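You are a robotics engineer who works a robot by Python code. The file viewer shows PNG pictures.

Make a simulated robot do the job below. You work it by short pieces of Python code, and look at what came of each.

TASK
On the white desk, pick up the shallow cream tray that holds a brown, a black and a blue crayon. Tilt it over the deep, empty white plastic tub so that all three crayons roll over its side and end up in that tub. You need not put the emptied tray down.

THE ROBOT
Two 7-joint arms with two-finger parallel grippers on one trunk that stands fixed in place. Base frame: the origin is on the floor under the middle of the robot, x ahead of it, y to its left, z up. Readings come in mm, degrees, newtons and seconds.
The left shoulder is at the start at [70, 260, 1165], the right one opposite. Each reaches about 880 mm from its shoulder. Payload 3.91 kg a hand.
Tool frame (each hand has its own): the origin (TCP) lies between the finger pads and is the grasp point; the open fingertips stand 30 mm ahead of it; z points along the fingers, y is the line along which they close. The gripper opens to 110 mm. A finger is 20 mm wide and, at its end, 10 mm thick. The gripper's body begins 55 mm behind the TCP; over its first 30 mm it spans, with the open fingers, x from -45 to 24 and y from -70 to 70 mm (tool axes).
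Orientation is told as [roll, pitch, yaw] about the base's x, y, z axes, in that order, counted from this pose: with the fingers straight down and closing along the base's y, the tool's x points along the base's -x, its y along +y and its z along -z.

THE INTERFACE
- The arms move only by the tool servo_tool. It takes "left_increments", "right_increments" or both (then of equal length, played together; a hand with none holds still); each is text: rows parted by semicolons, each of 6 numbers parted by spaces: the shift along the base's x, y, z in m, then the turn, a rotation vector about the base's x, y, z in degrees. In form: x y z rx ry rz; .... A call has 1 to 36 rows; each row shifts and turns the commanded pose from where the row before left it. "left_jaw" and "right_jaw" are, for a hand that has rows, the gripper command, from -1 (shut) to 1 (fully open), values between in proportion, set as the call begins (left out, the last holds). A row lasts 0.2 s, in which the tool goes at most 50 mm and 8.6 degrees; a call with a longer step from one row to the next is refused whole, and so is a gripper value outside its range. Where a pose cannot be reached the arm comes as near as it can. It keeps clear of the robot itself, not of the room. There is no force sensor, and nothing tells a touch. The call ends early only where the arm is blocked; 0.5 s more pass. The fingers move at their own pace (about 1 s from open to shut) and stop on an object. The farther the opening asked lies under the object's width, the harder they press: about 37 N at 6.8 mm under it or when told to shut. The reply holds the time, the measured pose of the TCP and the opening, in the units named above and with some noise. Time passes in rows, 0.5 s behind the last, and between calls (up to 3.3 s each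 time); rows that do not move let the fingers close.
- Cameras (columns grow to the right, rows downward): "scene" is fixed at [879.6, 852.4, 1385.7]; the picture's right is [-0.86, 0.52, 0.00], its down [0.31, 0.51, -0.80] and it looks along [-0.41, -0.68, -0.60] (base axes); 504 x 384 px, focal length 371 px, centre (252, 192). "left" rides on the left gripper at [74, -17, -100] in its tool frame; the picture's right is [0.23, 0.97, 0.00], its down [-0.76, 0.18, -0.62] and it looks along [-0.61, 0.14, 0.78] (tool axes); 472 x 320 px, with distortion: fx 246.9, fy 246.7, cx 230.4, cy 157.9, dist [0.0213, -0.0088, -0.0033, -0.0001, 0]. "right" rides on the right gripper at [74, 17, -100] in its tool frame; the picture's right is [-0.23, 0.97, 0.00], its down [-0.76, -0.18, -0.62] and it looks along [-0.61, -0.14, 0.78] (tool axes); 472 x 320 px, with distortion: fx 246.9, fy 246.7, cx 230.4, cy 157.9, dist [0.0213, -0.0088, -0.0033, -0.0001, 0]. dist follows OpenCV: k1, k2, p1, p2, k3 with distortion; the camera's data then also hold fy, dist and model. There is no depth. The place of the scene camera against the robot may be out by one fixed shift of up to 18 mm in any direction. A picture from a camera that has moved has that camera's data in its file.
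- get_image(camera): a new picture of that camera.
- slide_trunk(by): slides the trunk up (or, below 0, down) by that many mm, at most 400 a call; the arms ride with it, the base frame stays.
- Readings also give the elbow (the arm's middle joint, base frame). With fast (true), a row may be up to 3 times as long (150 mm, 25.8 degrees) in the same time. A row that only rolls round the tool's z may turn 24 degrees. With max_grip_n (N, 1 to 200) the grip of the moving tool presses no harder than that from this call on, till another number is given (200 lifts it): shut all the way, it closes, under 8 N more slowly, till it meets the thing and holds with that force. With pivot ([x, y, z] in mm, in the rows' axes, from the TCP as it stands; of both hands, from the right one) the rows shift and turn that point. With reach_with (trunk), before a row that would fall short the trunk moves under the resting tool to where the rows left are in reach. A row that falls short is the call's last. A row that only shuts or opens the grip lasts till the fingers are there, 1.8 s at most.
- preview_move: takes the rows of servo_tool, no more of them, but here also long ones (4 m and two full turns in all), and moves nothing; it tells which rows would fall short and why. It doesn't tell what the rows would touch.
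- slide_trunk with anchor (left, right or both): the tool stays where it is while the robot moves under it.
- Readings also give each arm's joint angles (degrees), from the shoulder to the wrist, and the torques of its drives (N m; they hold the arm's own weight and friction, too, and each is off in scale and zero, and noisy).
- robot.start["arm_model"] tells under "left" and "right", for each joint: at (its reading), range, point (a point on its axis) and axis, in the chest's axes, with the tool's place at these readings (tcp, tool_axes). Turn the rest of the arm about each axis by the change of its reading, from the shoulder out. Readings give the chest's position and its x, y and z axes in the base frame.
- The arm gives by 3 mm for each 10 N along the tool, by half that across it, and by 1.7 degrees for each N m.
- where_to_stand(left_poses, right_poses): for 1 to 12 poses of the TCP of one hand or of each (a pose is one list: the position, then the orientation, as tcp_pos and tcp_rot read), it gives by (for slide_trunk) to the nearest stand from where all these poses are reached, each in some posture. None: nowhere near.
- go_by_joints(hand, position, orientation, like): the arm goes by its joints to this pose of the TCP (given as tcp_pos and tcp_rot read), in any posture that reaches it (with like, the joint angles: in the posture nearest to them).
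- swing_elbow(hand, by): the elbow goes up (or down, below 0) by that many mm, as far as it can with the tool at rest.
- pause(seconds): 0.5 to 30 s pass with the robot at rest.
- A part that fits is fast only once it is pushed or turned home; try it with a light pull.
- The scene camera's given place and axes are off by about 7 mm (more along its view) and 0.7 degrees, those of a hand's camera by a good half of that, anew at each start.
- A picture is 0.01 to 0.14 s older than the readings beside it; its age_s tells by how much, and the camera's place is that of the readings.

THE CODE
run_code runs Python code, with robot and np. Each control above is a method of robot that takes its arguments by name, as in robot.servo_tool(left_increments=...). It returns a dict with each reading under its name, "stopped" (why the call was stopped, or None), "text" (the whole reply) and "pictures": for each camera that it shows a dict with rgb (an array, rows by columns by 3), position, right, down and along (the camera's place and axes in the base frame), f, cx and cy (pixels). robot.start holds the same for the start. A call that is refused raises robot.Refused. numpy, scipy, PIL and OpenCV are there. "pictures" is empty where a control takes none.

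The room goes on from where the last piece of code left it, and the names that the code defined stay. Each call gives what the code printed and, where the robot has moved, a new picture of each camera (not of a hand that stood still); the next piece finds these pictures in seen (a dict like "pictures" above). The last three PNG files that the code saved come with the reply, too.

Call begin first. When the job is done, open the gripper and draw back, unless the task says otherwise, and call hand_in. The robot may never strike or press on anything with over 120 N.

Request:
begin()

```text
The code runs in /workdir/runs/start0.
clock: 0.0
left_tcp_pos: [449.4, 434.2, 1160.1]
left_tcp_rot: [0.0, 0.0, 0.0]
left_grip_width: 110.2
left_joint angles: [-20.8, 140.2, 26.9, 104.1, -72.5, 43.2, 132.6]
left_joint torques: [13.16, 10.08, 4.87, -4.61, -0.01, 0.11, -0.06]
left_elbow: [202.0, 491.9, 1434.1]
right_tcp_pos: [455.2, 40.7, 1158.8]
right_tcp_rot: [-0.1, -0.1, -0.1]
right_grip_width: 110.2
right_joint angles: [140.4, -7.4, -113.0, 87.2, -61.1, 51.2, -172.3]
right_joint torques: [15.76, 8.39, 3.78, -5.19, -0.02, 0.11, 0.09]
right_elbow: [318.0, -181.6, 1442.8]
trunk travel left (down, up): [-675.0, 265.0]
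chest position: [-0.1, 0.0, 1164.8]
chest axes: [[1.0, 0.0, -0.0001], [0.0, 1.0, -0.0002], [0.0001, 0.0002, 1.0]]
at 0 s; pictures: scene, right, left
```

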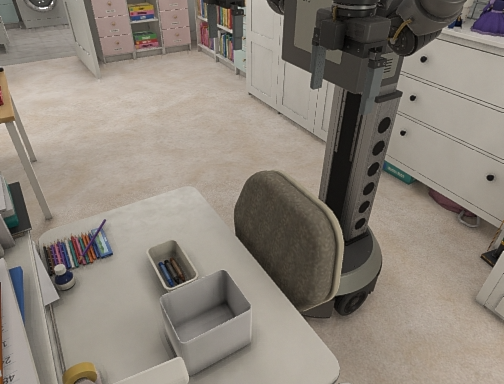

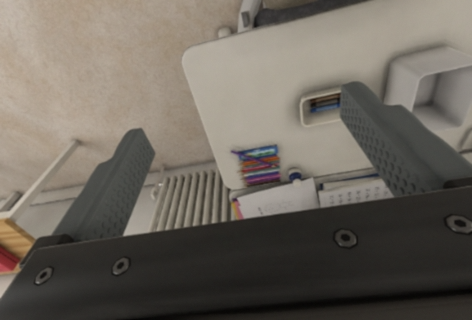

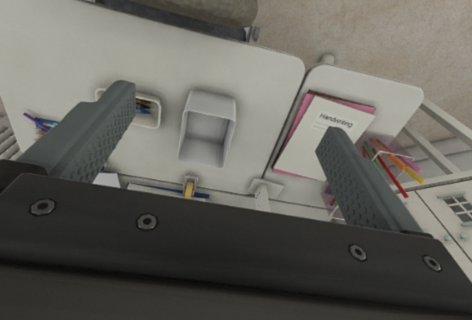

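```python
from PIL import Image
import cv2
print(robot.start.keys())
for k,p in robot.start['pictures'].items():
    print(k,{a:b for a,b in p.items() if a!='rgb'})
    Image.fromarray(p['rgb']).resize((p['rgb'].shape[1]*3,p['rgb'].shape[0]*3),Image.LANCZOS).save(f'{k}_big.png')
print(robot.start['arm_model'])
print(robot.start['text'])
```

```text
dict_keys(['stopped', 'text', 'clock', 'left_tcp_pos', 'left_tcp_rot', 'left_grip_width', 'left_joint angles', 'left_joint torques', 'left_elbow', 'right_tcp_pos', 'right_tcp_rot', 'right_grip_width', 'right_joint angles', 'right_joint torques', 'right_elbow', 'trunk travel left (down, up)', 'chest position', 'chest axes', 'pictures', 'arm_model'])
scene {'position': array([ 879.6,  852.4, 1385.7]), 'right': array([-0.8563,  0.5165,  0.    ]), 'down': array([ 0.3101,  0.5141, -0.7997]), 'along': array([-0.413 , -0.6848, -0.6004]), 'f': 371.1, 'cx': 252.0, 'cy': 192.0, 'age_s': 0.04}
right {'position': array([ 382.4,   56.9, 1258.8]), 'right': array([ 2.271e-01,  9.739e-01, -2.000e-04]), 'down': array([ 0.761 , -0.1773,  0.6241]), 'along': array([ 0.6076, -0.1419, -0.7814]), 'f': 246.9, 'cx': 230.4, 'cy': 157.9, 'fy': 246.7, 'dist': array([ 0.0213, -0.0088, -0.0033, -0.0001,  0.    ]), 'model': 'radial', 'age_s': 0.026}
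left {'position': array([ 375.6,  416.1, 1259. ]), 'right': array([-0.2273,  0.9738,  0.0014]), 'down': array([0.763 , 0.1773, 0.6217]), 'along': array([ 0.6052,  0.1424, -0.7832]), 'f': 246.9, 'cx': 230.4, 'cy': 157.9, 'fy': 246.7, 'dist': array([ 0.0213, -0.0088, -0.0033, -0.0001,  0.    ]), 'model': 'radial', 'age_s': 0.027}
{'left': {'at': [-20.78, 140.18, 26.88, 104.12, -72.46, 43.25, 132.6], 'range': [[-66.0, 170.0], [-23.0, 147.0], [-147.0, 147.0], [2.0, 144.0], [-84.0, 84.0], [-115.0, 115.0], [-172.0, 172.0]], 'point': [[69.8, 187.5, 0.1], [69.8, 259.9, 0.1], [100.8, 332.6, 81.7], [202.0, 491.4, 270.5], [412.6, 393.6, 240.8], [448.6, 432.7, 184.4], [448.6, 432.8, 129.4]], 'axis': [[0.0, -1.0, -0.0002], [0.935, 0.0001, -0.3547], [-0.2724, -0.6402, -0.7183], [0.2202, 0.6852, -0.6942], [-0.4926, -0.5361, -0.6855], [-0.7364, 0.6765, 0.0001], [-0.0002, -0.0004, 1.0]], 'slides': [False, False, False, False, False, False, False], 'tcp': [448.6, 432.8, -5.6], 'tool_axes': [[-1.0, -0.0004, -0.0002], [-0.0004, 1.0, 0.0004], [0.0002, 0.0004, -1.0]]}, 'right': {'at': [140.4, -7.39, -113.0, 87.19, -61.11, 51.24, -172.32], 'range': [[-66.0, 170.0], [-23.0, 147.0], [-147.0, 147.0], [2.0, 144.0], [-84.0, 84.0], [-115.0, 115.0], [-172.0, 172.0]], 'point': [[69.8, -188.0, 0.0], [69.8, -260.4, 0.0], [141.6, -245.8, 86.8], [316.0, -183.5, 278.7], [394.7, 32.2, 232.7], [454.6, 40.3, 184.2], [454.6, 40.3, 129.2]], 'axis': [[0.0, -1.0, -0.0002], [0.7706, 0.0001, -0.6373], [0.632, 0.1284, 0.7642], [-0.7414, 0.3873, 0.5481], [0.6202, 0.0835, 0.7799], [-0.1338, 0.991, 0.0002], [0.0002, 0.0003, -1.0]], 'slides': [False, False, False, False, False, False, False], 'tcp': [454.7, 40.3, -5.8], 'tool_axes': [[-1.0, -0.0002, -0.0002], [-0.0002, 1.0, 0.0003], [0.0002, 0.0003, -1.0]]}}
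clock: 0.0
left_tcp_pos: [449.4, 434.2, 1160.1]
left_tcp_rot: [0.0, 0.0, 0.0]
left_grip_width: 110.2
left_joint angles: [-20.8, 140.2, 26.9, 104.1, -72.5, 43.2, 132.6]
left_joint torques: [13.16, 10.08, 4.87, -4.61, -0.01, 0.11, -0.06]
left_elbow: [202.0, 491.9, 1434.1]
right_tcp_pos: [455.2, 40.7, 1158.8]
right_tcp_rot: [-0.1, -0.1, -0.1]
right_grip_width: 110.2
right_joint angles: [140.4, -7.4, -113.0, 87.2, -61.1, 51.2, -172.3]
right_joint torques: [15.76, 8.39, 3.78, -5.19, -0.02, 0.11, 0.09]
right_elbow: [318.0, -181.6, 1442.8]
trunk travel left (down, up): [-675.0, 265.0]
chest position: [-0.1, 0.0, 1164.8]
chest axes: [[1.0, 0.0, -0.0001], [0.0, 1.0, -0.0002], [0.0001, 0.0002, 1.0]]
at 0 s; pictures: scene_big.png, right_big.png, left_big.png
```

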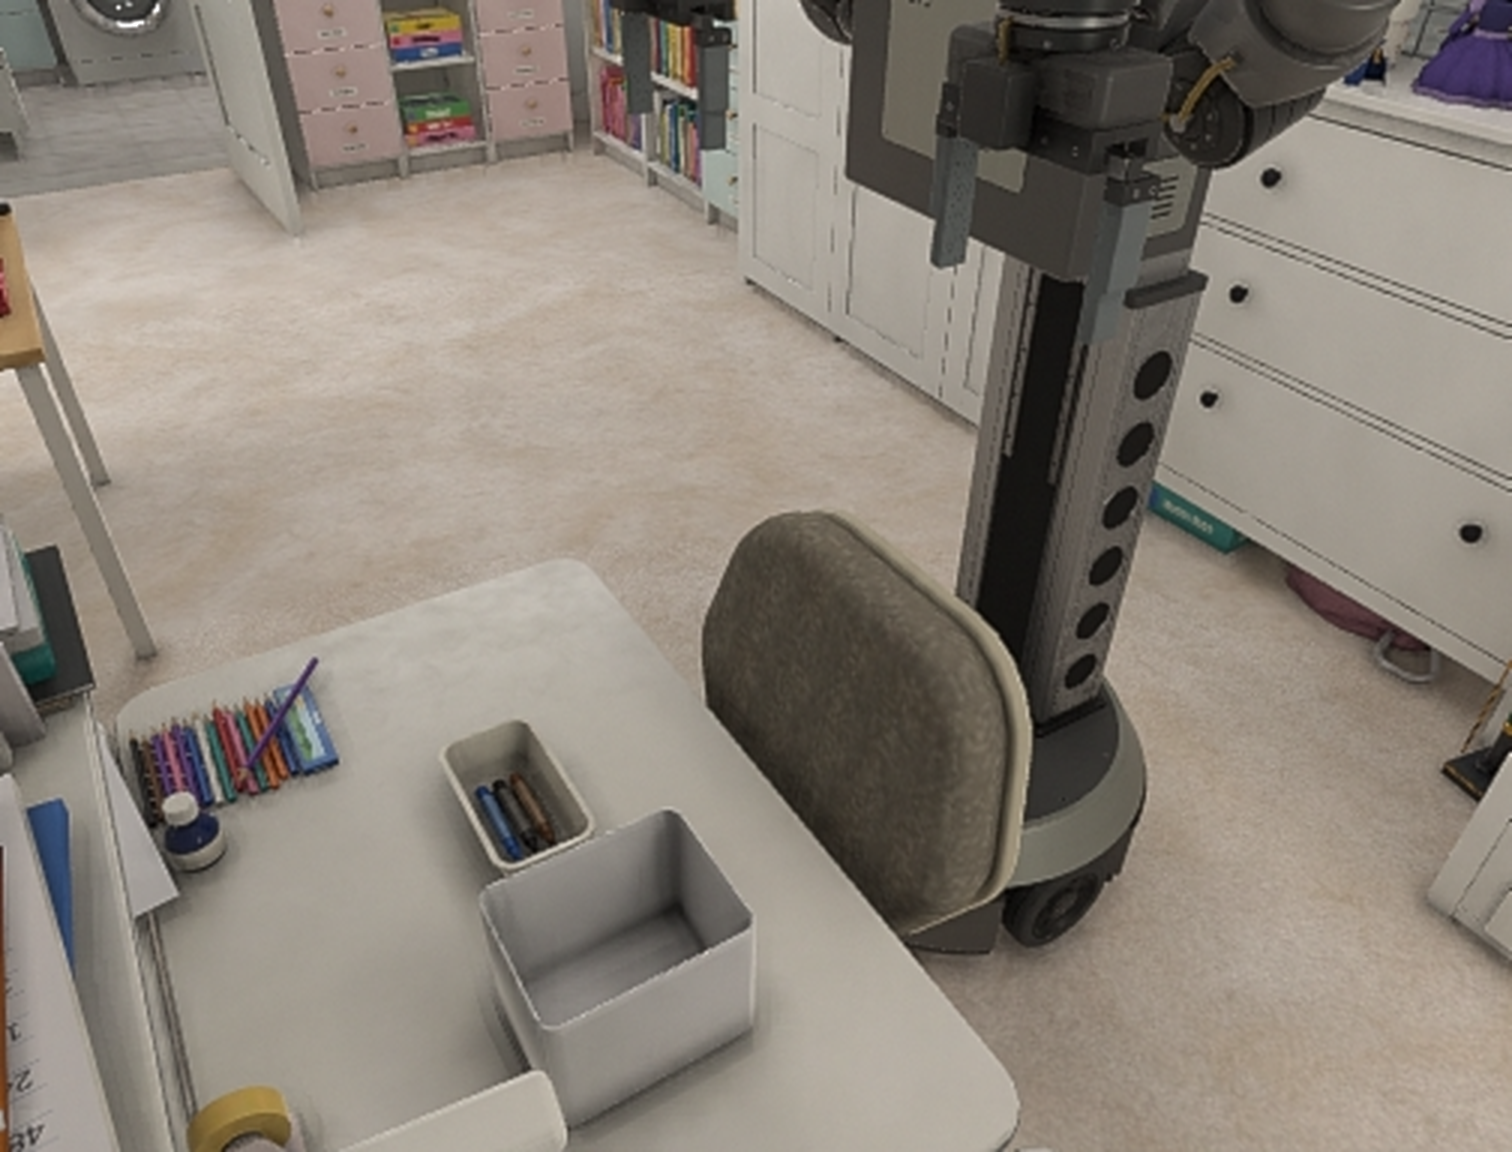

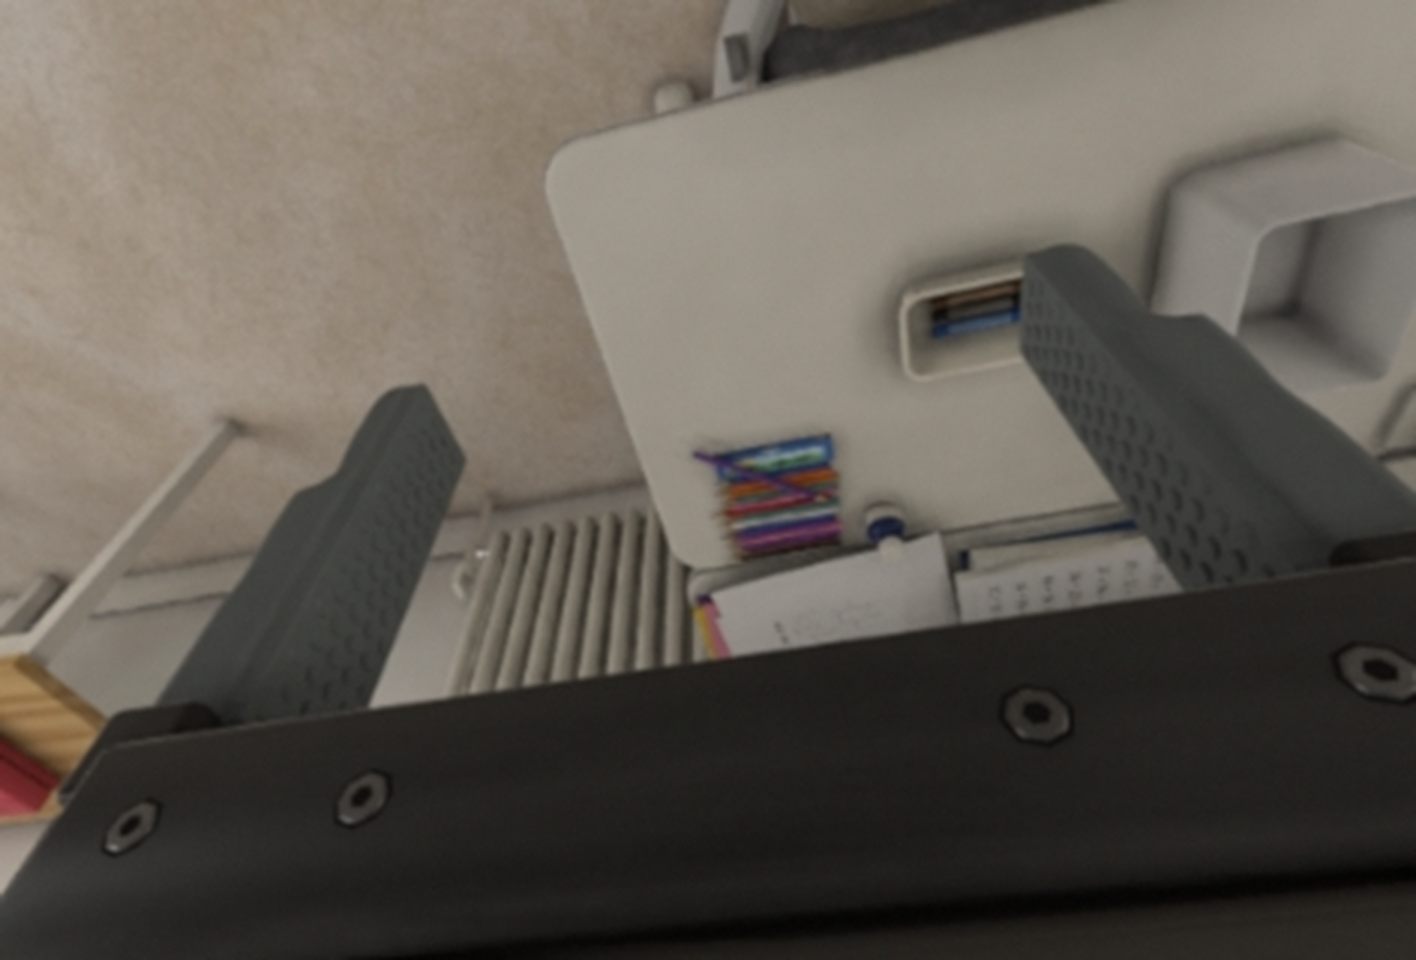

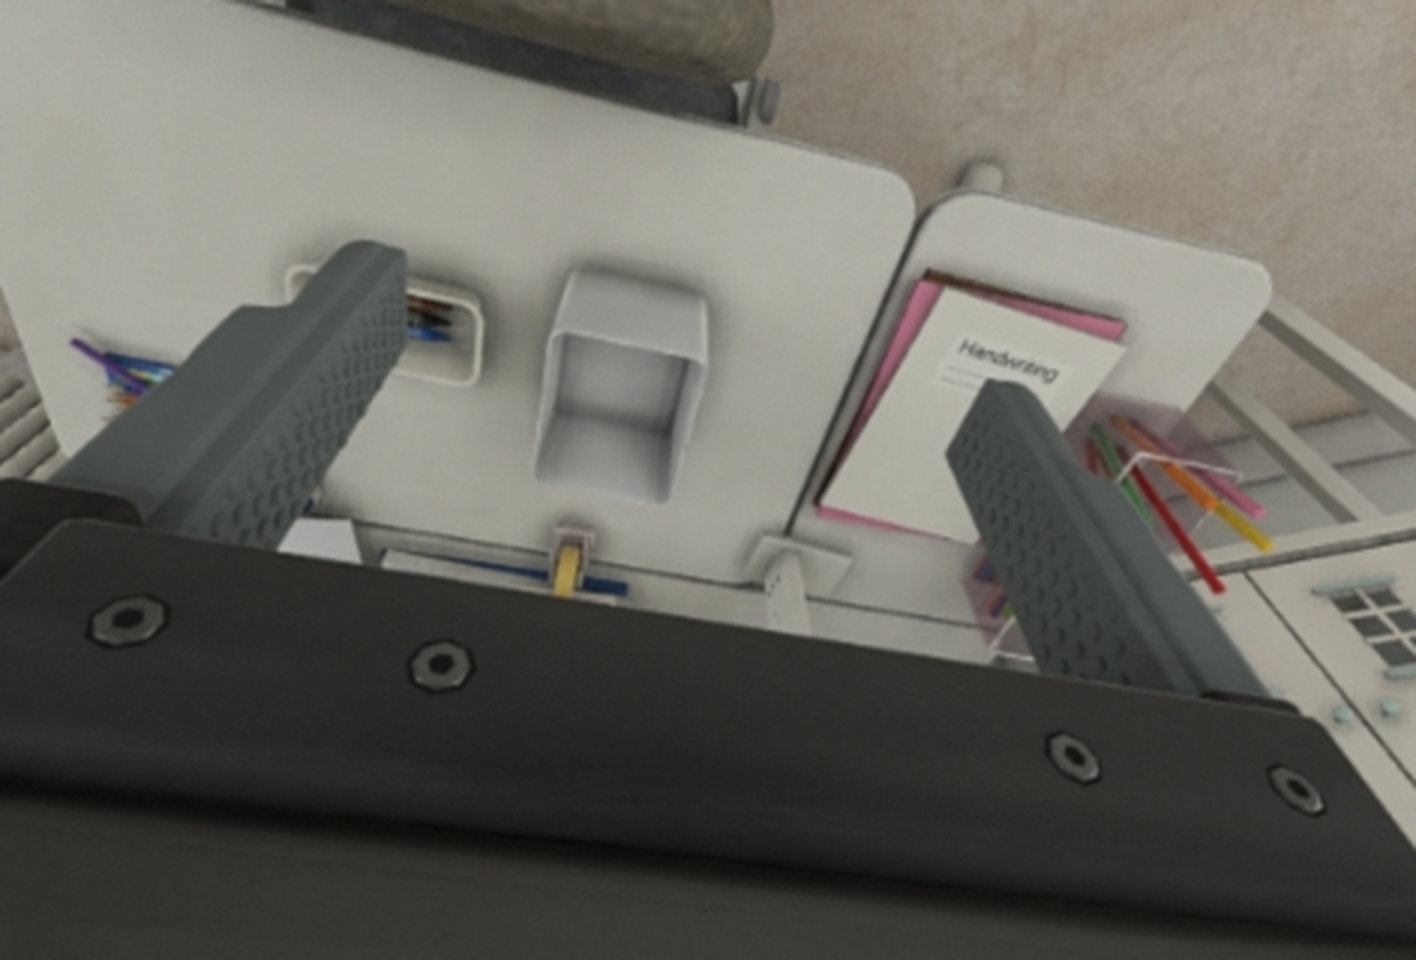

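```python
from scipy.spatial.transform import Rotation as Rot
def ray(p,u,v):
    if 'dist' in p:
        K=np.array([[p['f'],0,p['cx']],[0,p['fy'],p['cy']],[0,0,1]])
        xy=cv2.undistortPoints(np.array([[[u,v]]],float),K,np.array(p['dist']))[0,0]
    else:
        xy=np.array([(u-p['cx'])/p['f'],(v-p['cy'])/p['f']])
    d=xy[0]*np.array(p['right'])+xy[1]*np.array(p['down'])+np.array(p['along'])
    return np.array(p['position'],float),d/np.linalg.norm(d)
def proj(p,X):
    X=np.atleast_2d(X)-np.array(p['position'])
    c=np.stack([X@p['right'],X@p['down'],X@p['along']],1)
    if 'dist' in p:
        K=np.array([[p['f'],0,p['cx']],[0,p['fy'],p['cy']],[0,0,1]])
        return cv2.projectPoints(c,np.zeros(3),np.zeros(3),K,np.array(p['dist']))[0][:,0]
    return c[:,:2]/c[:,2:]*p['f']+[p['cx'],p['cy']]
def tri(obs):
    A=np.zeros((3,3));b=np.zeros(3);rs=[]
    for p,u,v in obs:
        o,d=ray(p,u,v);M=np.eye(3)-np.outer(d,d);A+=M;b+=M@o;rs.append((o,M))
    X=np.linalg.solve(A,b)
    return X.round(1),[round(float(np.linalg.norm(M@(X-o))),1) for o,M in rs]
def onz(p,u,v,z):
    o,d=ray(p,u,v);return (o+d*(z-o[2])/d[2]).round(1)
P0=robot.start['pictures'];S,L,R=P0['scene'],P0['left'],P0['right']
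def t3(*a): return tri([(p,u/3,v/3) for p,u,v in a])
print('tub',t3((S,672,808),(L,553,332),(R,1255,230)))
print(t3((S,755,915),(L,705,360)))
print(t3((S,545,1030),(L,668,502)))
print(t3((S,480,895),(L,535,476)))
print('tub bottom',t3((S,753,1025),(L,706,295)))
print('tray',t3((S,522,718),(L,287,265),(R,900,292)))
print(t3((S,440,748),(R,908,380)))
print(t3((S,597,828),(L,485,290)))
print(t3((S,503,872),(L,476,387)))
print('desk',t3((S,580,562),(R,555,155)), t3((S,1018,1120),(L,908,185)))
print('pencil tip',t3((S,316,660),(L,73,342),(R,696,454)))
print('bottle',t3((S,179,802),(R,891,548)))
```

```text
tub (array([648.1, 372.5, 777.1]), [10.6, 6.0, 5.0])
(array([646.5, 481.9, 780.5]), [9.7, 9.7])
(array([792.6, 484.9, 775.9]), [10.0, 10.0])
(array([792.6, 370.5, 772.2]), [9.4, 9.4])
tub bottom (array([649.8, 485.2, 661.8]), [9.9, 9.9])
tray (array([682. , 157.1, 699.7]), [15.1, 6.1, 9.3])
(array([759.9, 158.3, 709.9]), [8.4, 8.4])
(array([677.3, 300.5, 694.1]), [15.7, 15.7])
(array([761.4, 304.5, 703.7]), [9.5, 9.5])
desk (array([528. , -87.8, 661.1]), [9.2, 9.2]) (array([527.5, 624.5, 644.3]), [7.9, 7.9])
pencil tip (array([817.4, -43.7, 675.1]), [13.6, 8.5, 5.7])
bottle (array([952.7, 129. , 723.2]), [11.6, 11.6])
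at 0 s; pictures: none, as the robot has not moved
```

```python
R0=np.diag([-1.,1,-1])
def rpy2R(r): return Rot.from_euler('xyz',r,degrees=True).as_matrix()@R0
def R2rpy(M): return Rot.from_matrix(M@R0).as_euler('xyz',degrees=True)
def Rx(a): return Rot.from_euler('x',a,degrees=True).as_matrix()
def Ry(a): return Rot.from_euler('y',a,degrees=True).as_matrix()
def Rz(a): return Rot.from_euler('z',a,degrees=True).as_matrix()
last=dict(robot.start)
def upd(r):
    for k,v in r.items():
        if k not in('pictures',): last[k]=v
    return r
def pose(h): return np.array(last[h+'_tcp_pos'],float),rpy2R(last[h+'_tcp_rot'])
def rows_path(p0,M0,wps,step=25,ang=5):
    rows=[]
    for p1,M1 in wps:
        p1=np.array(p1,float);rv=Rot.from_matrix(M1@M0.T).as_rotvec(degrees=True)
        n=max(1,int(np.ceil(max(np.linalg.norm(p1-p0)/step,np.linalg.norm(rv)/ang))))
        rows+= [np.r_[(p1-p0)/n/1000,rv/n]]*n
        p0,M0=p1,M1
    return rows
def txt(rows): return '; '.join(' '.join(f'{x:.6f}' for x in r) for r in rows)
def show(h):
    print(h,last[h+'_tcp_pos'],last[h+'_tcp_rot'],'w',last[h+'_grip_width'],'q',last[h+'_joint angles'],'elb',last[h+'_elbow'],'chest',last['chest position'],'stopped',last['stopped'])
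def move(h,wps,step=25,ang=5,jaw=None,**kw):
    rows=rows_path(*pose(h),wps,step,ang)
    for i in range(0,len(rows),36):
        a={h+'_increments':txt(rows[i:i+36])};a.update(kw)
        if jaw is not None:a[h+'_jaw']=jaw
        r=upd(robot.servo_tool(**a))
        if r['stopped']: print(r['text']);break
    show(h);return r
def prev(h,wps,step=1000,ang=90):
    r=robot.preview_move(**{h+'_increments':txt(rows_path(*pose(h),wps,step,ang))});print(r['text']);return r
def pic(c): return robot.get_image(camera=c)['pictures'][c]
def big(p,name,s=3,box=None):
    im=Image.fromarray(p['rgb'])
    if box: im=im.crop(box)
    im.resize((im.width*s,im.height*s),Image.BICUBIC).save(name)
p,M=pose('left')
prev('left',[(p+[30,-60,0],Ry(-35)@M)])
r=move('left',[(p+[30,-60,0],Ry(-35)@M)])
L1=pic('left');big(L1,'a.png')
print(pose('left')[1]@np.array([-0.61,0.14,0.78]),L1['along'])
```

```text
every row is in reach
left [479.3, 373.0, 1158.9] [-0.1, -34.9, 0.2] w 110.2 q [-15.2, 129.8, 36.0, 129.3, -58.7, 6.2, 159.1] elb [162.9, 538.4, 1406.9] chest [-0.4, 0.1, 1164.8] stopped None
[ 0.94621584  0.14194221 -0.29090891] [ 0.9449  0.1428 -0.2947]
at 2 s; pictures: scene, left, a.png
```

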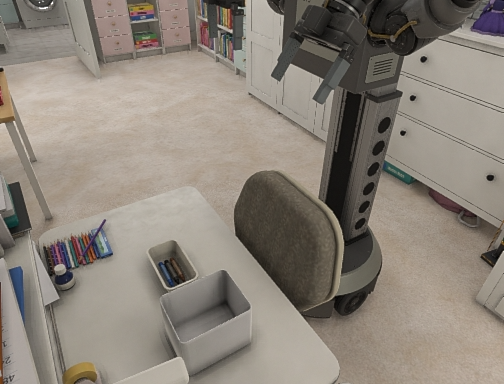

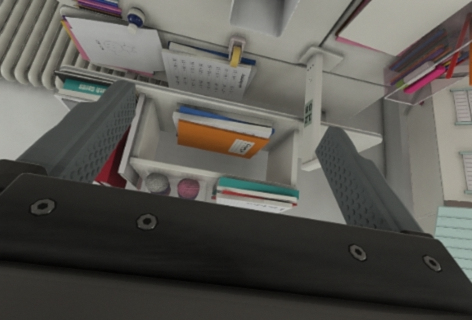

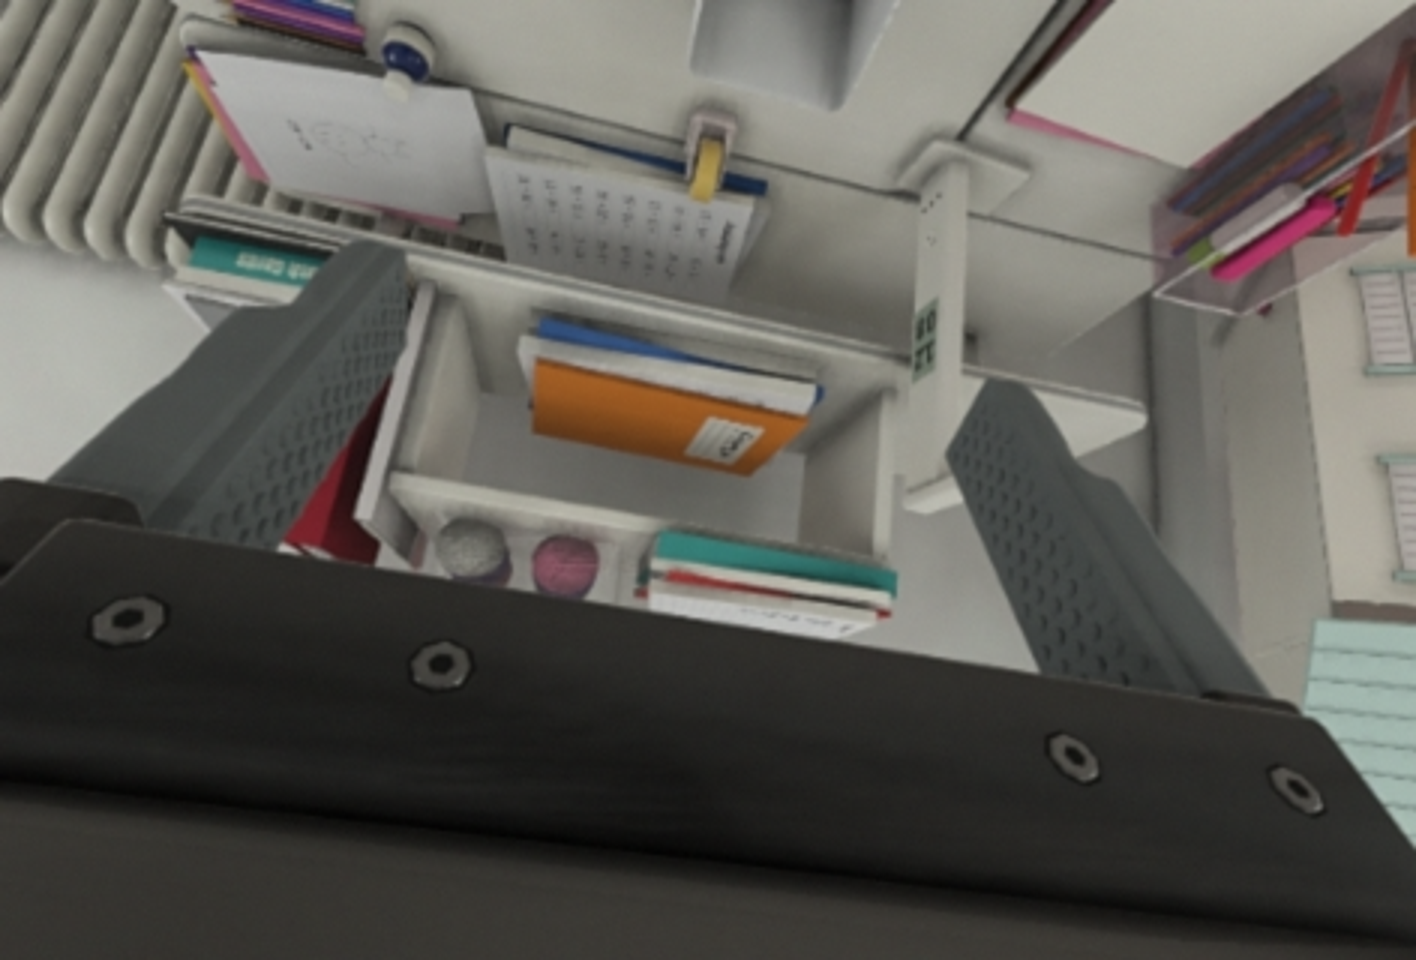

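```python
print('lamp head',t3((S,540,1072),(L1,908,505)))
print('lamp base',t3((L,763,537),(L1,932,142)))
p,M=pose('left')
r=move('left',[([480,330,1160],rpy2R([0,25,0]))])
L2=pic('left');big(L2,'a.png')
```

```text
lamp head (array([ 850.4,  619.1, 1027.7]), [25.3, 25.3])
lamp base (array([889.3, 616.8, 679.2]), [1.4, 1.4])
left [478.1, 344.1, 1158.2] [-0.2, 6.4, 0.1] w 110.2 q [-35.6, 146.9, 46.6, 97.1, -83.1, 46.8, 137.5] elb [279.6, 447.5, 1422.0] chest [-0.4, 0.4, 1166.5] stopped None
at 4 s; pictures: scene, left, a.png
```

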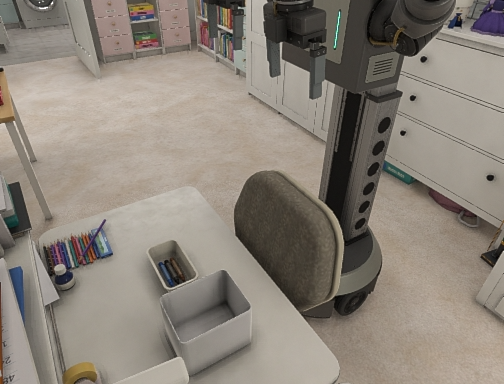

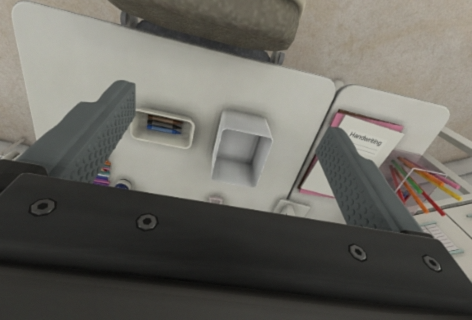

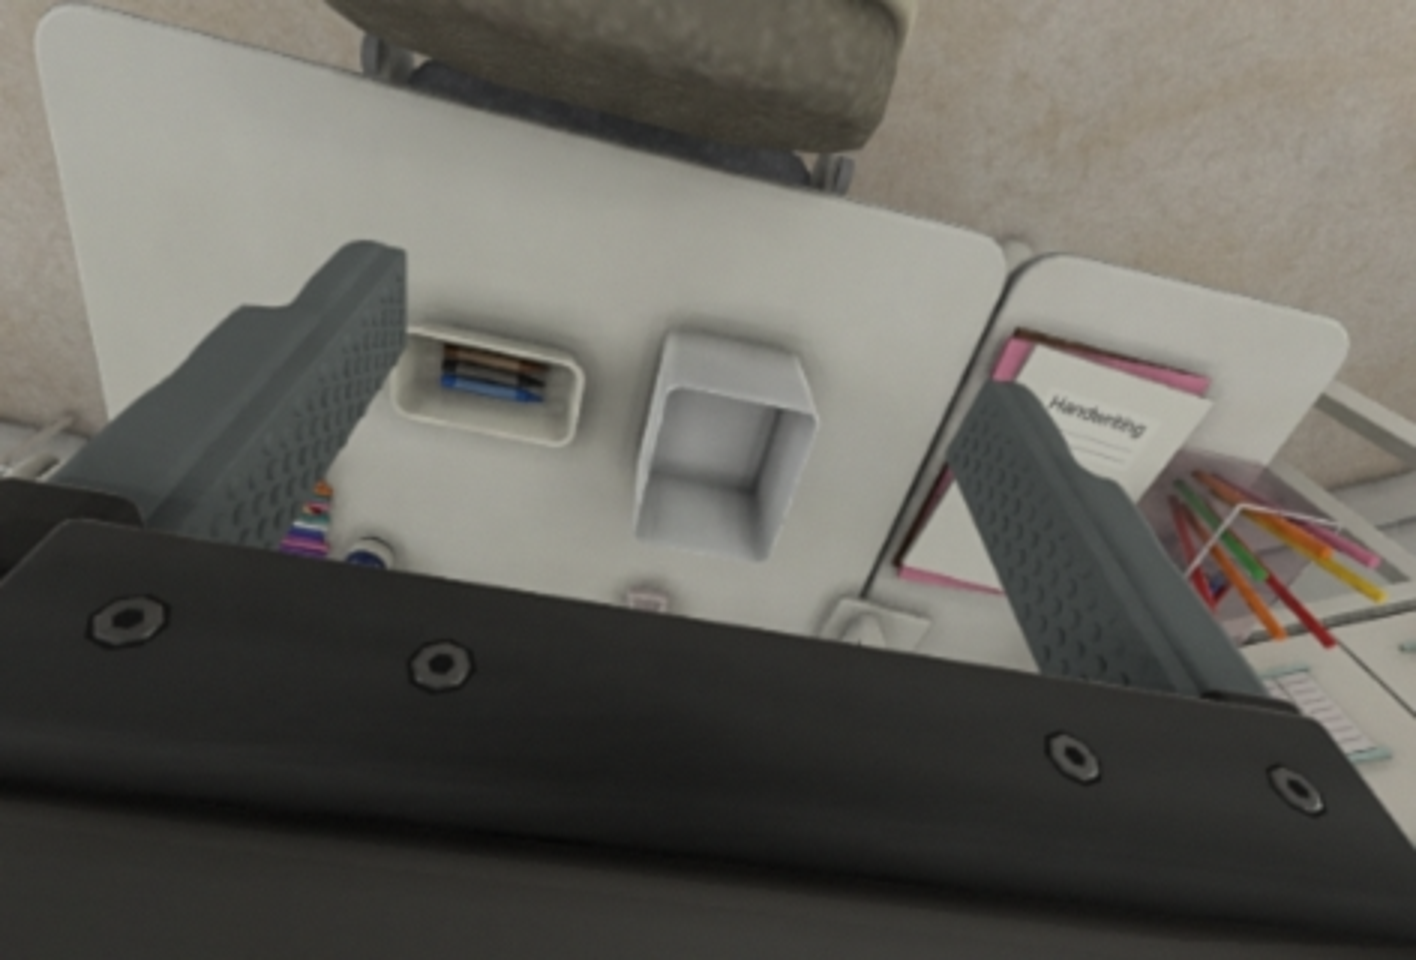

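```python
print(r['text'])
def onplane(p,u,v,ax,val):
    o,d=ray(p,u,v);return (o+d*(val-o[ax])/d[ax]).round(1)
for uv in [(820,512),(900,555),(990,640),(1025,740),(1005,885),(910,932),(705,640)]:
    print(uv,[onplane(S,uv[0]/3,uv[1]/3,0,x) for x in (380,420,460)])
for uv in [(850,150),(900,50),(330,5)]:
    print('L2',uv,[onz(L2,uv[0]/3,uv[1]/3,z) for z in (600,700,800,850)])
print('tub',t3((L2,667,388),(L,553,332),(R,1255,230)))
print('tray',t3((L2,584,352),(L,485,290)),t3((L2,570,446),(L,476,387)))
AM=robot.start['arm_model']
def fk(h,q,full=False):
    m=AM[h];Rm=np.eye(3);t=np.zeros(3);pts=[];axs=[]
    for i in range(7):
        a=np.array(m['axis'][i]);a=a/np.linalg.norm(a);c=np.array(m['point'][i])
        pts.append(Rm@c+t);axs.append(Rm@a)
        Ri=Rot.from_rotvec(a*np.radians(q[i]-m['at'][i])).as_matrix()
        t=t+Rm@(c-Ri@c);Rm=Rm@Ri
    p=Rm@np.array(m['tcp'])+t;M=Rm@np.array(m['tool_axes']).T
    return (p,M,np.array(pts),np.array(axs)) if full else (p,M)
p,M=fk('left',last['left_joint angles']);print(p+last['chest position'],R2rpy(M))
from scipy.optimize import least_squares
def ik(h,p,M,q0,cz,w=0.02,marg=3):
    rg=np.array(AM[h]['range']);lo=rg[:,0]+marg;hi=rg[:,1]-marg
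    q0=np.clip(q0,lo+.01,hi-.01);p=np.array(p,float)-[0,0,cz]
    def f(q):
        a,b=fk(h,q);return np.r_[a-p,3*Rot.from_matrix(b@M.T).as_rotvec(degrees=True),w*(q-q0)]
    s=least_squares(f,q0,bounds=(lo,hi));return s.x,np.linalg.norm(s.fun[:6])
def sols(h,p,M,cz,n=25):
    rg=np.array(AM[h]['range']);out=[];rs=np.random.RandomState(0)
    for i in range(n):
        q,e=ik(h,p,M,rs.uniform(rg[:,0],rg[:,1]),cz,w=0.005)
        if e<1: out.append(q)
    out.sort(key=lambda q:q[0])
    for q in out: print(q.round(),'elb',(fk(h,q,True)[2][3]+[0,0,cz]).round())
    return out
print('grasp');g=sols('left',[720,157,695],rpy2R([0,-35,0]),950)
print('final');f_=sols('left',[650,430,840],Rx(110)@Rz(-90)@rpy2R([0,-35,0]),950)
```

```text
clock: 4.1
left_tcp_pos: [478.1, 344.1, 1158.2]
left_tcp_rot: [-0.2, 6.4, 0.1]
left_grip_width: 110.2
left_joint angles: [-35.6, 146.9, 46.6, 97.1, -83.1, 46.8, 137.5]
left_joint torques: [16.61, 6.29, 4.7, -4.23, -0.08, 0.21, -0.06]
left_elbow: [279.6, 447.5, 1422.0]
left hand out of reach, approached as far as the arm can: row 9 (row 9: joint 2, 5 at its end (1 is at the shoulder); short by 4.0 mm and 4.0 degrees)
right_tcp_pos: [454.9, 40.9, 1158.8]
right_tcp_rot: [-0.1, -0.1, -0.1]
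right_grip_width: 110.2
right_joint angles: [140.3, -7.4, -113.0, 87.2, -61.1, 51.2, -172.3]
right_joint torques: [15.72, 7.87, 3.71, -5.11, 0.03, 0.09, 0.16]
right_elbow: [316.1, -185.4, 1444.8]
left joints allow a turn about the tool's z of: [310.0, -30.0]
trunk travel left (down, up): [-675.0, 265.0]
chest position: [-0.4, 0.4, 1166.5]
chest axes: [[1.0, 0.0001, 0.0003], [-0.0001, 1.0, -0.0001], [-0.0003, 0.0001, 1.0]]
(820, 512) [array([380. , 139.9, 808.7]), array([420. , 196.9, 854.9]), array([460. , 254. , 901.1])]
(900, 555) [array([380. , 260.3, 833.5]), array([420. , 307.7, 877.8]), array([460. , 355.1, 922. ])]
(990, 640) [array([380. , 377.5, 824.2]), array([420. , 415.6, 869.2]), array([460. , 453.6, 914.1])]
(1025, 740) [array([380. , 431.1, 760.8]), array([420. , 464.8, 810.9]), array([460. , 498.5, 860.9])]
(1005, 885) [array([380. , 441.3, 593.2]), array([420. , 474.2, 656.7]), array([460. , 507.1, 720.1])]
(910, 932) [array([380. , 333.5, 396.3]), array([420. , 375.1, 475.5]), array([460. , 416.6, 554.7])]
(705, 640) [array([ 380. , -100.5,  478.5]), array([420. , -24.2, 551.1]), array([460. ,  52.1, 623.7])]
L2 (850, 150) [array([486. , 495.8, 600. ]), array([475.6, 470.7, 700. ]), array([465.1, 445.6, 800. ]), array([459.9, 433.1, 850. ])]
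L2 (900, 50) [array([409.5, 509.3, 600. ]), array([410.5, 482.2, 700. ]), array([411.6, 455.1, 800. ]), array([412.1, 441.5, 850. ])]
L2 (330, 5) [array([480.6,  81.2, 600. ]), array([471. , 118.3, 700. ]), array([461.4, 155.4, 800. ]), array([456.5, 173.9, 850. ])]
tub (array([647.3, 376.7, 773.3]), [2.9, 1.2, 1.7])
tray (array([681. , 308.6, 666.9]), [2.0, 2.0]) (array([759.2, 311.3, 697.2]), [1.4, 1.4])
[ 478.60081226  343.9125423  1159.0280737 ] [-0.21461642  6.38390045  0.12396463]
grasp
[ 44.  -2. -15.  83.  -1. -91.  16.] elb [352. 237. 698.]
[ 44.  -2. -15.  83.   3. -91.  13.] elb [352. 236. 697.]
[ 44.  -2. -10.  82. -20. -91.  31.] elb [355. 240. 701.]
[ 45.  -3. -20.  81.  27. -91.  -6.] elb [355. 230. 702.]
[ 45.  -3. -21.  80.  33. -91. -12.] elb [357. 227. 704.]
[ 46.  -4. -23.  78.  47. -91. -23.] elb [362. 219. 711.]
[ 50.  -1.  -6.  75. -63. -89.  69.] elb [380. 253. 731.]
[ 52. -15. -11.  69.  81. -79. -66.] elb [374. 155. 749.]
[ 66.  13. -43.  69. -81. -60. 114.] elb [420. 327. 819.]
[  93.   18. -102.   75.  -60.  -24.  144.] elb [439. 349. 961.]
final
at 4 s; pictures: none, as the robot has not moved
```

```python
for q4 in (2,10,20,30,45,60,90):
    q=list(AM['left']['at']);q[3]=q4
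    pts=fk('left',q,True)[2];print(q4,np.linalg.norm(pts[5]-pts[1]).round())
p,M,pts,ax=fk('left',[0,0,0,0,0,0,0],True);print(pts.round(),ax.round(2),p.round(),M.round(2))
import time
t=time.time()
def best(h,p,M,cz,n=10,mine=930):
    rg=np.array(AM[h]['range']);out=[];rs=np.random.RandomState(0)
    for i in range(n):
        q,e=ik(h,p,M,rs.uniform(rg[:,0],rg[:,1]),cz,w=0.005)
        el=fk(h,q,True)[2][3]+[0,0,cz]
        out.append((max(e,0.5),-el[2],q,el))
    out.sort(key=lambda a:a[:2]);return out[0]
for yaw in (-90,-120,-150):
  for cz in (900,1050):
    Mt=Rz(yaw)@Ry(110)
    tcp=np.array([720,428,840])+Rz(yaw)@[0,-70,0]
    e,_,q,el=best('left',tcp,Mt@rpy2R([0,-35,0]),cz)
    print(yaw,cz,tcp.round(),round(e,1),q.round(),el.round())
print(time.time()-t)
```

```text
2 639.0
10 641.0
20 640.0
30 633.0
45 616.0
60 588.0
90 505.0
[[  70.  188.    0.]
 [  70.  260.    0.]
 [  70.  260. -113.]
 [ 101.  260. -378.]
 [  70.  260. -610.]
 [  70.  260. -688.]
 [  70.  260. -743.]] [[ 0. -1. -0.]
 [ 1.  0.  0.]
 [-0. -0.  1.]
 [ 0. -1. -0.]
 [ 1.  0.  0.]
 [ 0. -1. -0.]
 [-0. -0.  1.]] [  70.  260. -878.] [[-1.  0.  0.]
 [ 0.  1.  0.]
 [-0.  0. -1.]]
-90 900 [650. 428. 840.] 11.4 [ 74. -20.  34.  58.  81.  24. 143.] [425. 147. 828.]
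-90 1050 [650. 428. 840.] 0.5 [ 65. -20.  41.  50.  78.  27. 160.] [408. 150. 917.]
-120 900 [659. 463. 840.] 0.5 [  75.   46.  -73.   98.   11. -111. -104.] [345. 514. 838.]
-120 1050 [659. 463. 840.] 0.5 [  70.   45.  -90.   91.   18. -104.  -90.] [342. 505. 949.]
-150 900 [685. 489. 840.] 0.5 [ 84.  58. -72. 101. -53. -67. -53.] [294. 566. 885.]
-150 1050 [685. 489. 840.] 0.5 [ 107.   44. -144.   97.  -23.  -65.  -25.] [ 348.  512. 1110.]
16.687645435333252
at 4 s; pictures: none, as the robot has not moved
```

```python
def jac(h,q):
    p,M,pts,ax=fk(h,q,True)
    J=np.vstack([np.cross(ax,p-pts).T,ax.T*200]);return p,M,pts,J
def track(h,q,poses,cz,iters=25,elb=1.0):
    rg=np.array(AM[h]['range'],float);mid=rg.mean(1);half=(rg[:,1]-rg[:,0])/2
    q=np.array(q,float);out=[]
    for p1,M1 in poses:
        for it in range(iters):
            p,M,pts,J=jac(h,q)
            e=np.r_[np.array(p1)-[0,0,cz]-p,200*Rot.from_matrix(M1@M.T).as_rotvec()]
            Ji=J.T@np.linalg.inv(J@J.T+25*np.eye(6))
            u=(q-mid)/half;gq=-u**7*0.15
            dq=np.degrees(Ji@e+(np.eye(7)-Ji@J)@gq*0.5)
            dq*=min(1,8/max(1e-9,abs(dq).max()))
            q=np.clip(q+dq,rg[:,0],rg[:,1])
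        out.append((q.copy(),np.linalg.norm(e),pts+[0,0,cz]))
    return out
def seq(lean,yawf,pre=35,cam=0):
    G=rpy2R([0,-lean,0])@Rz(cam);ps=[([720,160,695],G),([720,160,770],G),([700,160,840],G)]
    c1=np.array([720,428,845])+Rz(yawf)@[0,-70,0]
    for s in np.linspace(0,1,7)[1:]:
        ps.append((np.array([700,160,840])*(1-s)+s*c1,Rz(yawf*s)@Ry(pre*s)@G))
    for t_ in np.linspace(pre,115,7)[1:]:
        ps.append((c1,Rz(yawf)@Ry(t_)@G))
    return ps
t=time.time()
for cz in (1000,1100):
  for yawf in (-105,-120):
    ps=seq(35,yawf)
    o=track('left',[93,18,-102,75,-60,-24,144],ps,cz,15)
    print('cz',cz,'yaw',yawf)
    for (q,e,pts) in o[::2]: print('  ',q.round(),round(e,1),pts[3].round(),pts[4].round())
print(time.time()-t)
```

```text
cz 1000 yaw -105
   [ 85.  19. -98.  72. -57. -29. 138.] 0.0 [437. 352. 966.] [595. 185. 922.]
   [ 99.  20. -92.  81. -74. -22. 148.] 0.0 [ 431.  363. 1056.] [ 570.  175. 1069.]
   [ 104.   33. -100.   75.  -68.    8.  100.] 0.0 [ 396.  439. 1075.] [ 590.  308. 1086.]
   [ 111.   27. -123.   54.  -72.   37.   49.] 0.0 [ 401.  411. 1109.] [ 628.  359. 1097.]
   [ 112.   25. -140.   45.  -76.   43.    1.] 0.0 [ 404.  399. 1113.] [ 637.  395. 1092.]
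   [ 114.   25. -133.   65.  -80.    8.   18.] 0.0 [ 400.  399. 1127.] [ 616.  322. 1079.]
   [ 112.   15. -142.   73.  -84.   -9.   36.] 4.7 [ 421.  342. 1118.] [ 605.  243. 1012.]
   [ 104.    3. -147.   68.  -84.  -19.   51.] 109.1 [ 444.  265. 1065.] [602. 161. 927.]
cz 1000 yaw -120
   [ 85.  19. -98.  72. -57. -29. 138.] 0.0 [437. 352. 966.] [595. 185. 922.]
   [ 99.  20. -92.  81. -74. -22. 148.] 0.0 [ 431.  363. 1056.] [ 570.  175. 1069.]
   [ 104.   33. -100.   73.  -67.   11.   94.] 0.0 [ 396.  440. 1075.] [ 595.  318. 1086.]
   [ 111.   24. -130.   47.  -72.   45.   34.] 0.0 [ 410.  391. 1106.] [ 642.  362. 1092.]
   [ 110.   22. -147.   36.  -75.   50.  -18.] 2.9 [ 414.  385. 1100.] [ 647.  404. 1085.]
   [ 115.   32. -127.   69.  -77.    1.    4.] 0.0 [ 382.  438. 1122.] [ 599.  358. 1083.]
   [ 113.   27. -133.   83.  -82.  -25.   25.] 0.0 [ 398.  411. 1117.] [ 576.  291. 1024.]
   [ 107.   13. -147.   83.  -84.  -37.   52.] 62.5 [ 434.  326. 1086.] [570. 217. 929.]
cz 1100 yaw -105
   [  76.   16. -102.   63.  -43.  -30.  130.] 0.0 [ 429.  335. 1004.] [592. 189. 920.]
   [ 85.  21. -88.  80. -68. -33. 141.] 0.0 [ 433.  368. 1072.] [ 581.  187. 1068.]
   [ 90.  34. -93.  74. -64.  -1.  95.] 0.0 [ 402.  444. 1098.] [ 599.  318. 1087.]
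   [  98.   30. -113.   54.  -70.   25.   47.] 0.0 [ 410.  425. 1137.] [ 635.  371. 1103.]
   [ 101.   29. -129.   46.  -72.   30.    4.] 0.0 [ 411.  420. 1149.] [ 640.  409. 1102.]
   [ 102.   27. -126.   63.  -77.   -2.   20.] 0.0 [ 414.  411. 1156.] [ 623.  332. 1085.]
   [  99.   16. -136.   66.  -84.  -18.   38.] 2.1 [ 438.  347. 1135.] [ 615.  249. 1018.]
   [  88.    4. -147.   53.  -84.  -28.   49.] 69.5 [ 448.  267. 1063.] [614. 188. 919.]
cz 1100 yaw -120
   [  76.   16. -102.   63.  -43.  -30.  130.] 0.0 [ 429.  335. 1004.] [592. 189. 920.]
   [ 85.  21. -88.  80. -68. -33. 141.] 0.0 [ 433.  368. 1072.] [ 581.  187. 1068.]
   [ 90.  34. -94.  72. -63.   2.  89.] 0.0 [ 402.  445. 1099.] [ 604.  327. 1087.]
   [  98.   27. -119.   46.  -70.   33.   33.] 0.0 [ 418.  406. 1137.] [ 647.  375. 1100.]
   [ 100.   26. -135.   38.  -70.   37.  -15.] 0.0 [ 417.  407. 1142.] [ 647.  418. 1097.]
   [ 102.   34. -121.   68.  -73.   -8.    5.] 0.0 [ 395.  448. 1152.] [ 605.  368. 1088.]
   [  99.   28. -127.   78.  -80.  -35.   25.] 0.0 [ 414.  416. 1135.] [ 586.  299. 1029.]
   [  93.   12. -147.   71.  -84.  -44.   52.] 34.6 [ 444.  323. 1092.] [578. 234. 922.]
0.7430531978607178
at 4 s; pictures: none, as the robot has not moved
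```

```python
rgL=np.array(AM['left']['range'],float)
for lean in (35,45):
 for cz in (1050,1120,1190):
  for yawf in (-110,-120,-135,-150,-180):
    ps=seq(lean,yawf,pre=lean+10)
    o=track('left',[93,18,-102,75,-60,-24,144],ps,cz,15)
    mg=[min((q-rgL[:,0]).min(),(rgL[:,1]-q).min()) for q,e,pts in o]
    print(lean,cz,yawf,'err',[round(e) for q,e,_ in o],'marg',round(min(mg[:-2])),round(mg[-2]),round(mg[-1]),o[-1][0].round(),o[-1][2][3].round(),o[-1][2][4].round())
```

```text
35 1050 -110 err [0, 0, 0, 0, 0, 0, 0, 0, 0, 0, 0, 0, 2, 22, 82] marg 0 0 0 [  98.    6. -147.   68.  -84.  -28.   53.] [ 448.  284. 1077.] [596. 186. 925.]
35 1050 -120 err [0, 0, 0, 0, 0, 0, 0, 0, 0, 0, 0, 0, 0, 7, 53] marg 2 0 0 [ 100.   12. -147.   78.  -84.  -40.   53.] [ 442.  324. 1090.] [575. 223. 926.]
35 1050 -135 err [0, 0, 0, 0, 0, 0, 0, 0, 0, 0, 0, 0, 0, 0, 16] marg 9 6 0 [  91.   36. -114.   86.  -84.  -77.   22.] [ 392.  461. 1043.] [555. 321. 950.]
35 1050 -150 err [0, 0, 0, 0, 0, 0, 0, 0, 0, 0, 0, 0, 0, 0, 0] marg 0 36 17 [  95.   53. -130.   97.    9.  -71.  -64.] [ 317.  548. 1053.] [473. 442. 915.]
35 1050 -180 err [0, 0, 0, 0, 0, 2, 136, 132, 49, 0, 0, 0, 0, 0, 0] marg 0 50 51 [ 71.  63. -96.  85.  15. -22. -93.] [256. 584. 984.] [462. 527. 889.]
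35 1120 -110 err [0, 0, 0, 0, 0, 0, 0, 0, 0, 0, 0, 0, 1, 18, 50] marg 0 0 0 [  87.    6. -147.   56.  -84.  -34.   50.] [ 446.  284. 1075.] [602. 206. 919.]
35 1120 -120 err [0, 0, 0, 0, 0, 0, 0, 0, 0, 0, 0, 0, 0, 8, 32] marg 3 0 0 [  89.   13. -144.   67.  -84.  -47.   51.] [ 442.  327. 1090.] [581. 238. 923.]
35 1120 -135 err [0, 0, 0, 0, 0, 0, 0, 0, 0, 0, 0, 0, 0, 0, 0] marg 14 18 24 [  82.   39. -112.   84.  -60.  -83.   -2.] [ 377.  477. 1065.] [540. 350. 955.]
35 1120 -150 err [0, 0, 0, 0, 0, 0, 0, 0, 0, 0, 0, 0, 0, 0, 0] marg 6 32 15 [  85.   49. -132.   89.   26.  -69.  -71.] [ 333.  530. 1076.] [469. 443. 906.]
35 1120 -180 err [0, 0, 0, 0, 0, 0, 112, 102, 25, 0, 0, 0, 0, 0, 0] marg 0 51 52 [ 62.  58. -95.  77.  23. -18. -95.] [ 267.  566. 1014.] [460. 522. 889.]
35 1190 -110 err [0, 0, 0, 0, 0, 0, 0, 0, 0, 0, 0, 0, 0, 12, 23] marg 2 0 0 [  73.    9. -123.   37.  -84.  -58.   34.] [ 426.  295. 1063.] [615. 234. 939.]
35 1190 -120 err [0, 0, 0, 0, 0, 0, 0, 0, 0, 0, 0, 0, 0, 0, 7] marg 8 2 0 [  72.   20. -112.   53.  -84.  -76.   28.] [ 414.  364. 1069.] [593. 276. 946.]
35 1190 -135 err [0, 0, 0, 0, 0, 0, 0, 0, 0, 0, 0, 0, 0, 0, 0] marg 15 34 26 [  77.   36. -121.   77.  -37.  -82.  -13.] [ 380.  462. 1104.] [527. 359. 953.]
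35 1190 -150 err [0, 0, 0, 0, 0, 0, 0, 0, 0, 0, 0, 0, 0, 0, 0] marg 3 30 18 [  73.   44. -129.   78.   34.  -66.  -74.] [ 339.  508. 1088.] [465. 440. 903.]
35 1190 -180 err [0, 0, 0, 0, 0, 1, 122, 119, 50, 0, 0, 0, 0, 0, 0] marg 0 51 53 [ 54.  52. -94.  65.  30. -13. -94.] [ 278.  538. 1038.] [458. 515. 890.]
45 1050 -110 err [0, 0, 0, 0, 0, 0, 0, 0, 0, 0, 0, 0, 0, 6, 31] marg 1 0 0 [ 103.   10. -147.   73.  -84.  -24.   48.] [ 442.  312. 1106.] [595. 216. 957.]
45 1050 -120 err [0, 0, 0, 0, 0, 0, 0, 0, 0, 0, 0, 0, 0, 0, 10] marg 4 1 0 [ 104.   18. -144.   81.  -84.  -37.   43.] [ 431.  359. 1114.] [575. 252. 963.]
45 1050 -135 err [0, 0, 0, 0, 0, 0, 0, 0, 0, 0, 0, 0, 0, 0, 0] marg 7 10 5 [  97.   38. -118.   89.  -79.  -64.   13.] [ 383.  473. 1074.] [549. 334. 985.]
45 1050 -150 err [0, 0, 0, 0, 0, 0, 14, 23, 0, 0, 0, 0, 0, 0, 0] marg 0 37 36 [  91.   56. -111.   97.  -26.  -64.  -48.] [ 306.  557. 1045.] [490. 436. 965.]
45 1050 -180 err [0, 0, 0, 0, 0, 0, 151, 174, 50, 0, 0, 0, 0, 0, 0] marg 0 50 51 [ 78.  64. -96.  86.  -3. -22. -86.] [ 259.  586. 1006.] [475. 527. 936.]
45 1120 -110 err [0, 0, 0, 0, 0, 0, 0, 0, 0, 0, 0, 0, 0, 5, 21] marg 2 0 0 [  92.   11. -144.   64.  -84.  -30.   46.] [ 446.  312. 1109.] [601. 224. 959.]
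45 1120 -120 err [0, 0, 0, 0, 0, 0, 0, 0, 0, 0, 0, 0, 0, 0, 10] marg 6 2 0 [  93.   19. -136.   73.  -84.  -46.   41.] [ 435.  365. 1114.] [583. 259. 968.]
45 1120 -135 err [0, 0, 0, 0, 0, 0, 0, 0, 0, 0, 0, 0, 0, 0, 0] marg 13 18 19 [  84.   41. -109.   85.  -65.  -72.   -3.] [ 373.  485. 1079.] [544. 356. 987.]
45 1120 -150 err [0, 0, 0, 0, 0, 0, 0, 0, 0, 0, 0, 0, 0, 0, 0] marg 2 40 32 [  83.   53. -115.   92.   -6.  -64.  -58.] [ 315.  547. 1078.] [484. 441. 956.]
45 1120 -180 err [0, 0, 0, 0, 0, 0, 129, 139, 25, 0, 0, 0, 0, 0, 0] marg 0 51 52 [ 68.  60. -95.  80.   7. -20. -90.] [ 268.  573. 1038.] [473. 524. 935.]
45 1190 -110 err [0, 0, 0, 0, 0, 0, 0, 0, 0, 0, 0, 0, 0, 0, 15] marg 5 1 0 [  79.   13. -126.   48.  -84.  -47.   36.] [ 434.  321. 1099.] [613. 241. 972.]
45 1190 -120 err [0, 0, 0, 0, 0, 0, 0, 0, 0, 0, 0, 0, 0, 0, 0] marg 10 6 1 [  78.   23. -115.   61.  -83.  -64.   26.] [ 417.  384. 1100.] [591. 284. 980.]
45 1190 -135 err [0, 0, 0, 0, 0, 0, 0, 0, 0, 0, 0, 0, 0, 0, 0] marg 12 33 34 [  77.   40. -113.   79.  -43.  -74.  -16.] [ 369.  479. 1110.] [533. 368. 985.]
45 1190 -150 err [0, 0, 0, 0, 0, 0, 0, 5, 0, 0, 0, 0, 0, 0, 0] marg 0 38 29 [  74.   49. -118.   83.    8.  -62.  -64.] [ 325.  528. 1104.] [479. 440. 951.]
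45 1190 -180 err [0, 0, 0, 0, 0, 0, 135, 156, 182, 243, 325, 411, 504, 560, 547] marg 0 0 0 [  61.    6. -147.    2.   84.  115.  148.] [386. 283. 982.] [596. 319. 885.]
at 4 s; pictures: none, as the robot has not moved
```

```python
def move(h,wps,step=25,ang=5,jaw=None,**kw):
    rows=rows_path(*pose(h),wps,step,ang)
    for i in range(0,len(rows),36):
        a={h+'_increments':txt(rows[i:i+36])};a.update(kw)
        if jaw is not None:a[h+'_jaw']=jaw
        r=upd(robot.servo_tool(**a))
        ex=[l for l in r['text'].split('\n') if any(k in l for k in('reach','block','short','stop'))]
        if r['stopped'] or ex: print('!!',r['stopped'],ex);break
    show(h);return r
p,M=pose('right')
prev('right',[([470,-130,1160],M)])
r=move('right',[([470,-130,1160],M)],step=30)
prev('left',[([620,260,1000],rpy2R([0,-10,0])),([660,240,820],rpy2R([0,-10,0]))],step=40,ang=8)
print(track('left',[76,16,-102,63,-43,-30,130],[([600,260,1020],rpy2R([0,-10,0]))],1165,30)[0])
```

```text
every row is in reach
right [470.7, -133.7, 1158.8] [-0.1, 0.0, -0.1] w 110.2 q [155.3, 5.8, -143.9, 107.2, -30.8, 51.3, -173.0] elb [250.1, -279.9, 1499.5] chest [0.5, 0.5, 1165.2] stopped None
left hand would fall short: row 5, 6, 7, 8, 9, 10, 11 (row 5: joint 1, 2, 5 at its end (1 is at the shoulder); short by 20.0 mm and 1.0 degrees; another posture of the arm reaches the last pose; with reach_with the robot looks for a place from which the rows are in reach)
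(array([ 115.63195308,   30.04359493, -112.40887961,   91.2821426 ,
        -75.2678066 ,   13.17807443,  150.28989063]), np.float64(0.0066825496186430555), array([[  69.8       ,  187.5       , 1165.1       ],
       [  69.81000633,  259.89999501, 1165.12494631],
       [ 158.48564539,  316.86606749, 1207.50828768],
       [ 383.35017005,  424.76304778, 1301.84018679],
       [ 538.86423405,  251.31701764, 1278.79370052],
       [ 567.02306358,  259.9838115 , 1207.11569131],
       [ 576.58644271,  260.06043714, 1152.95347286]]))
at 6 s; pictures: scene, right
```

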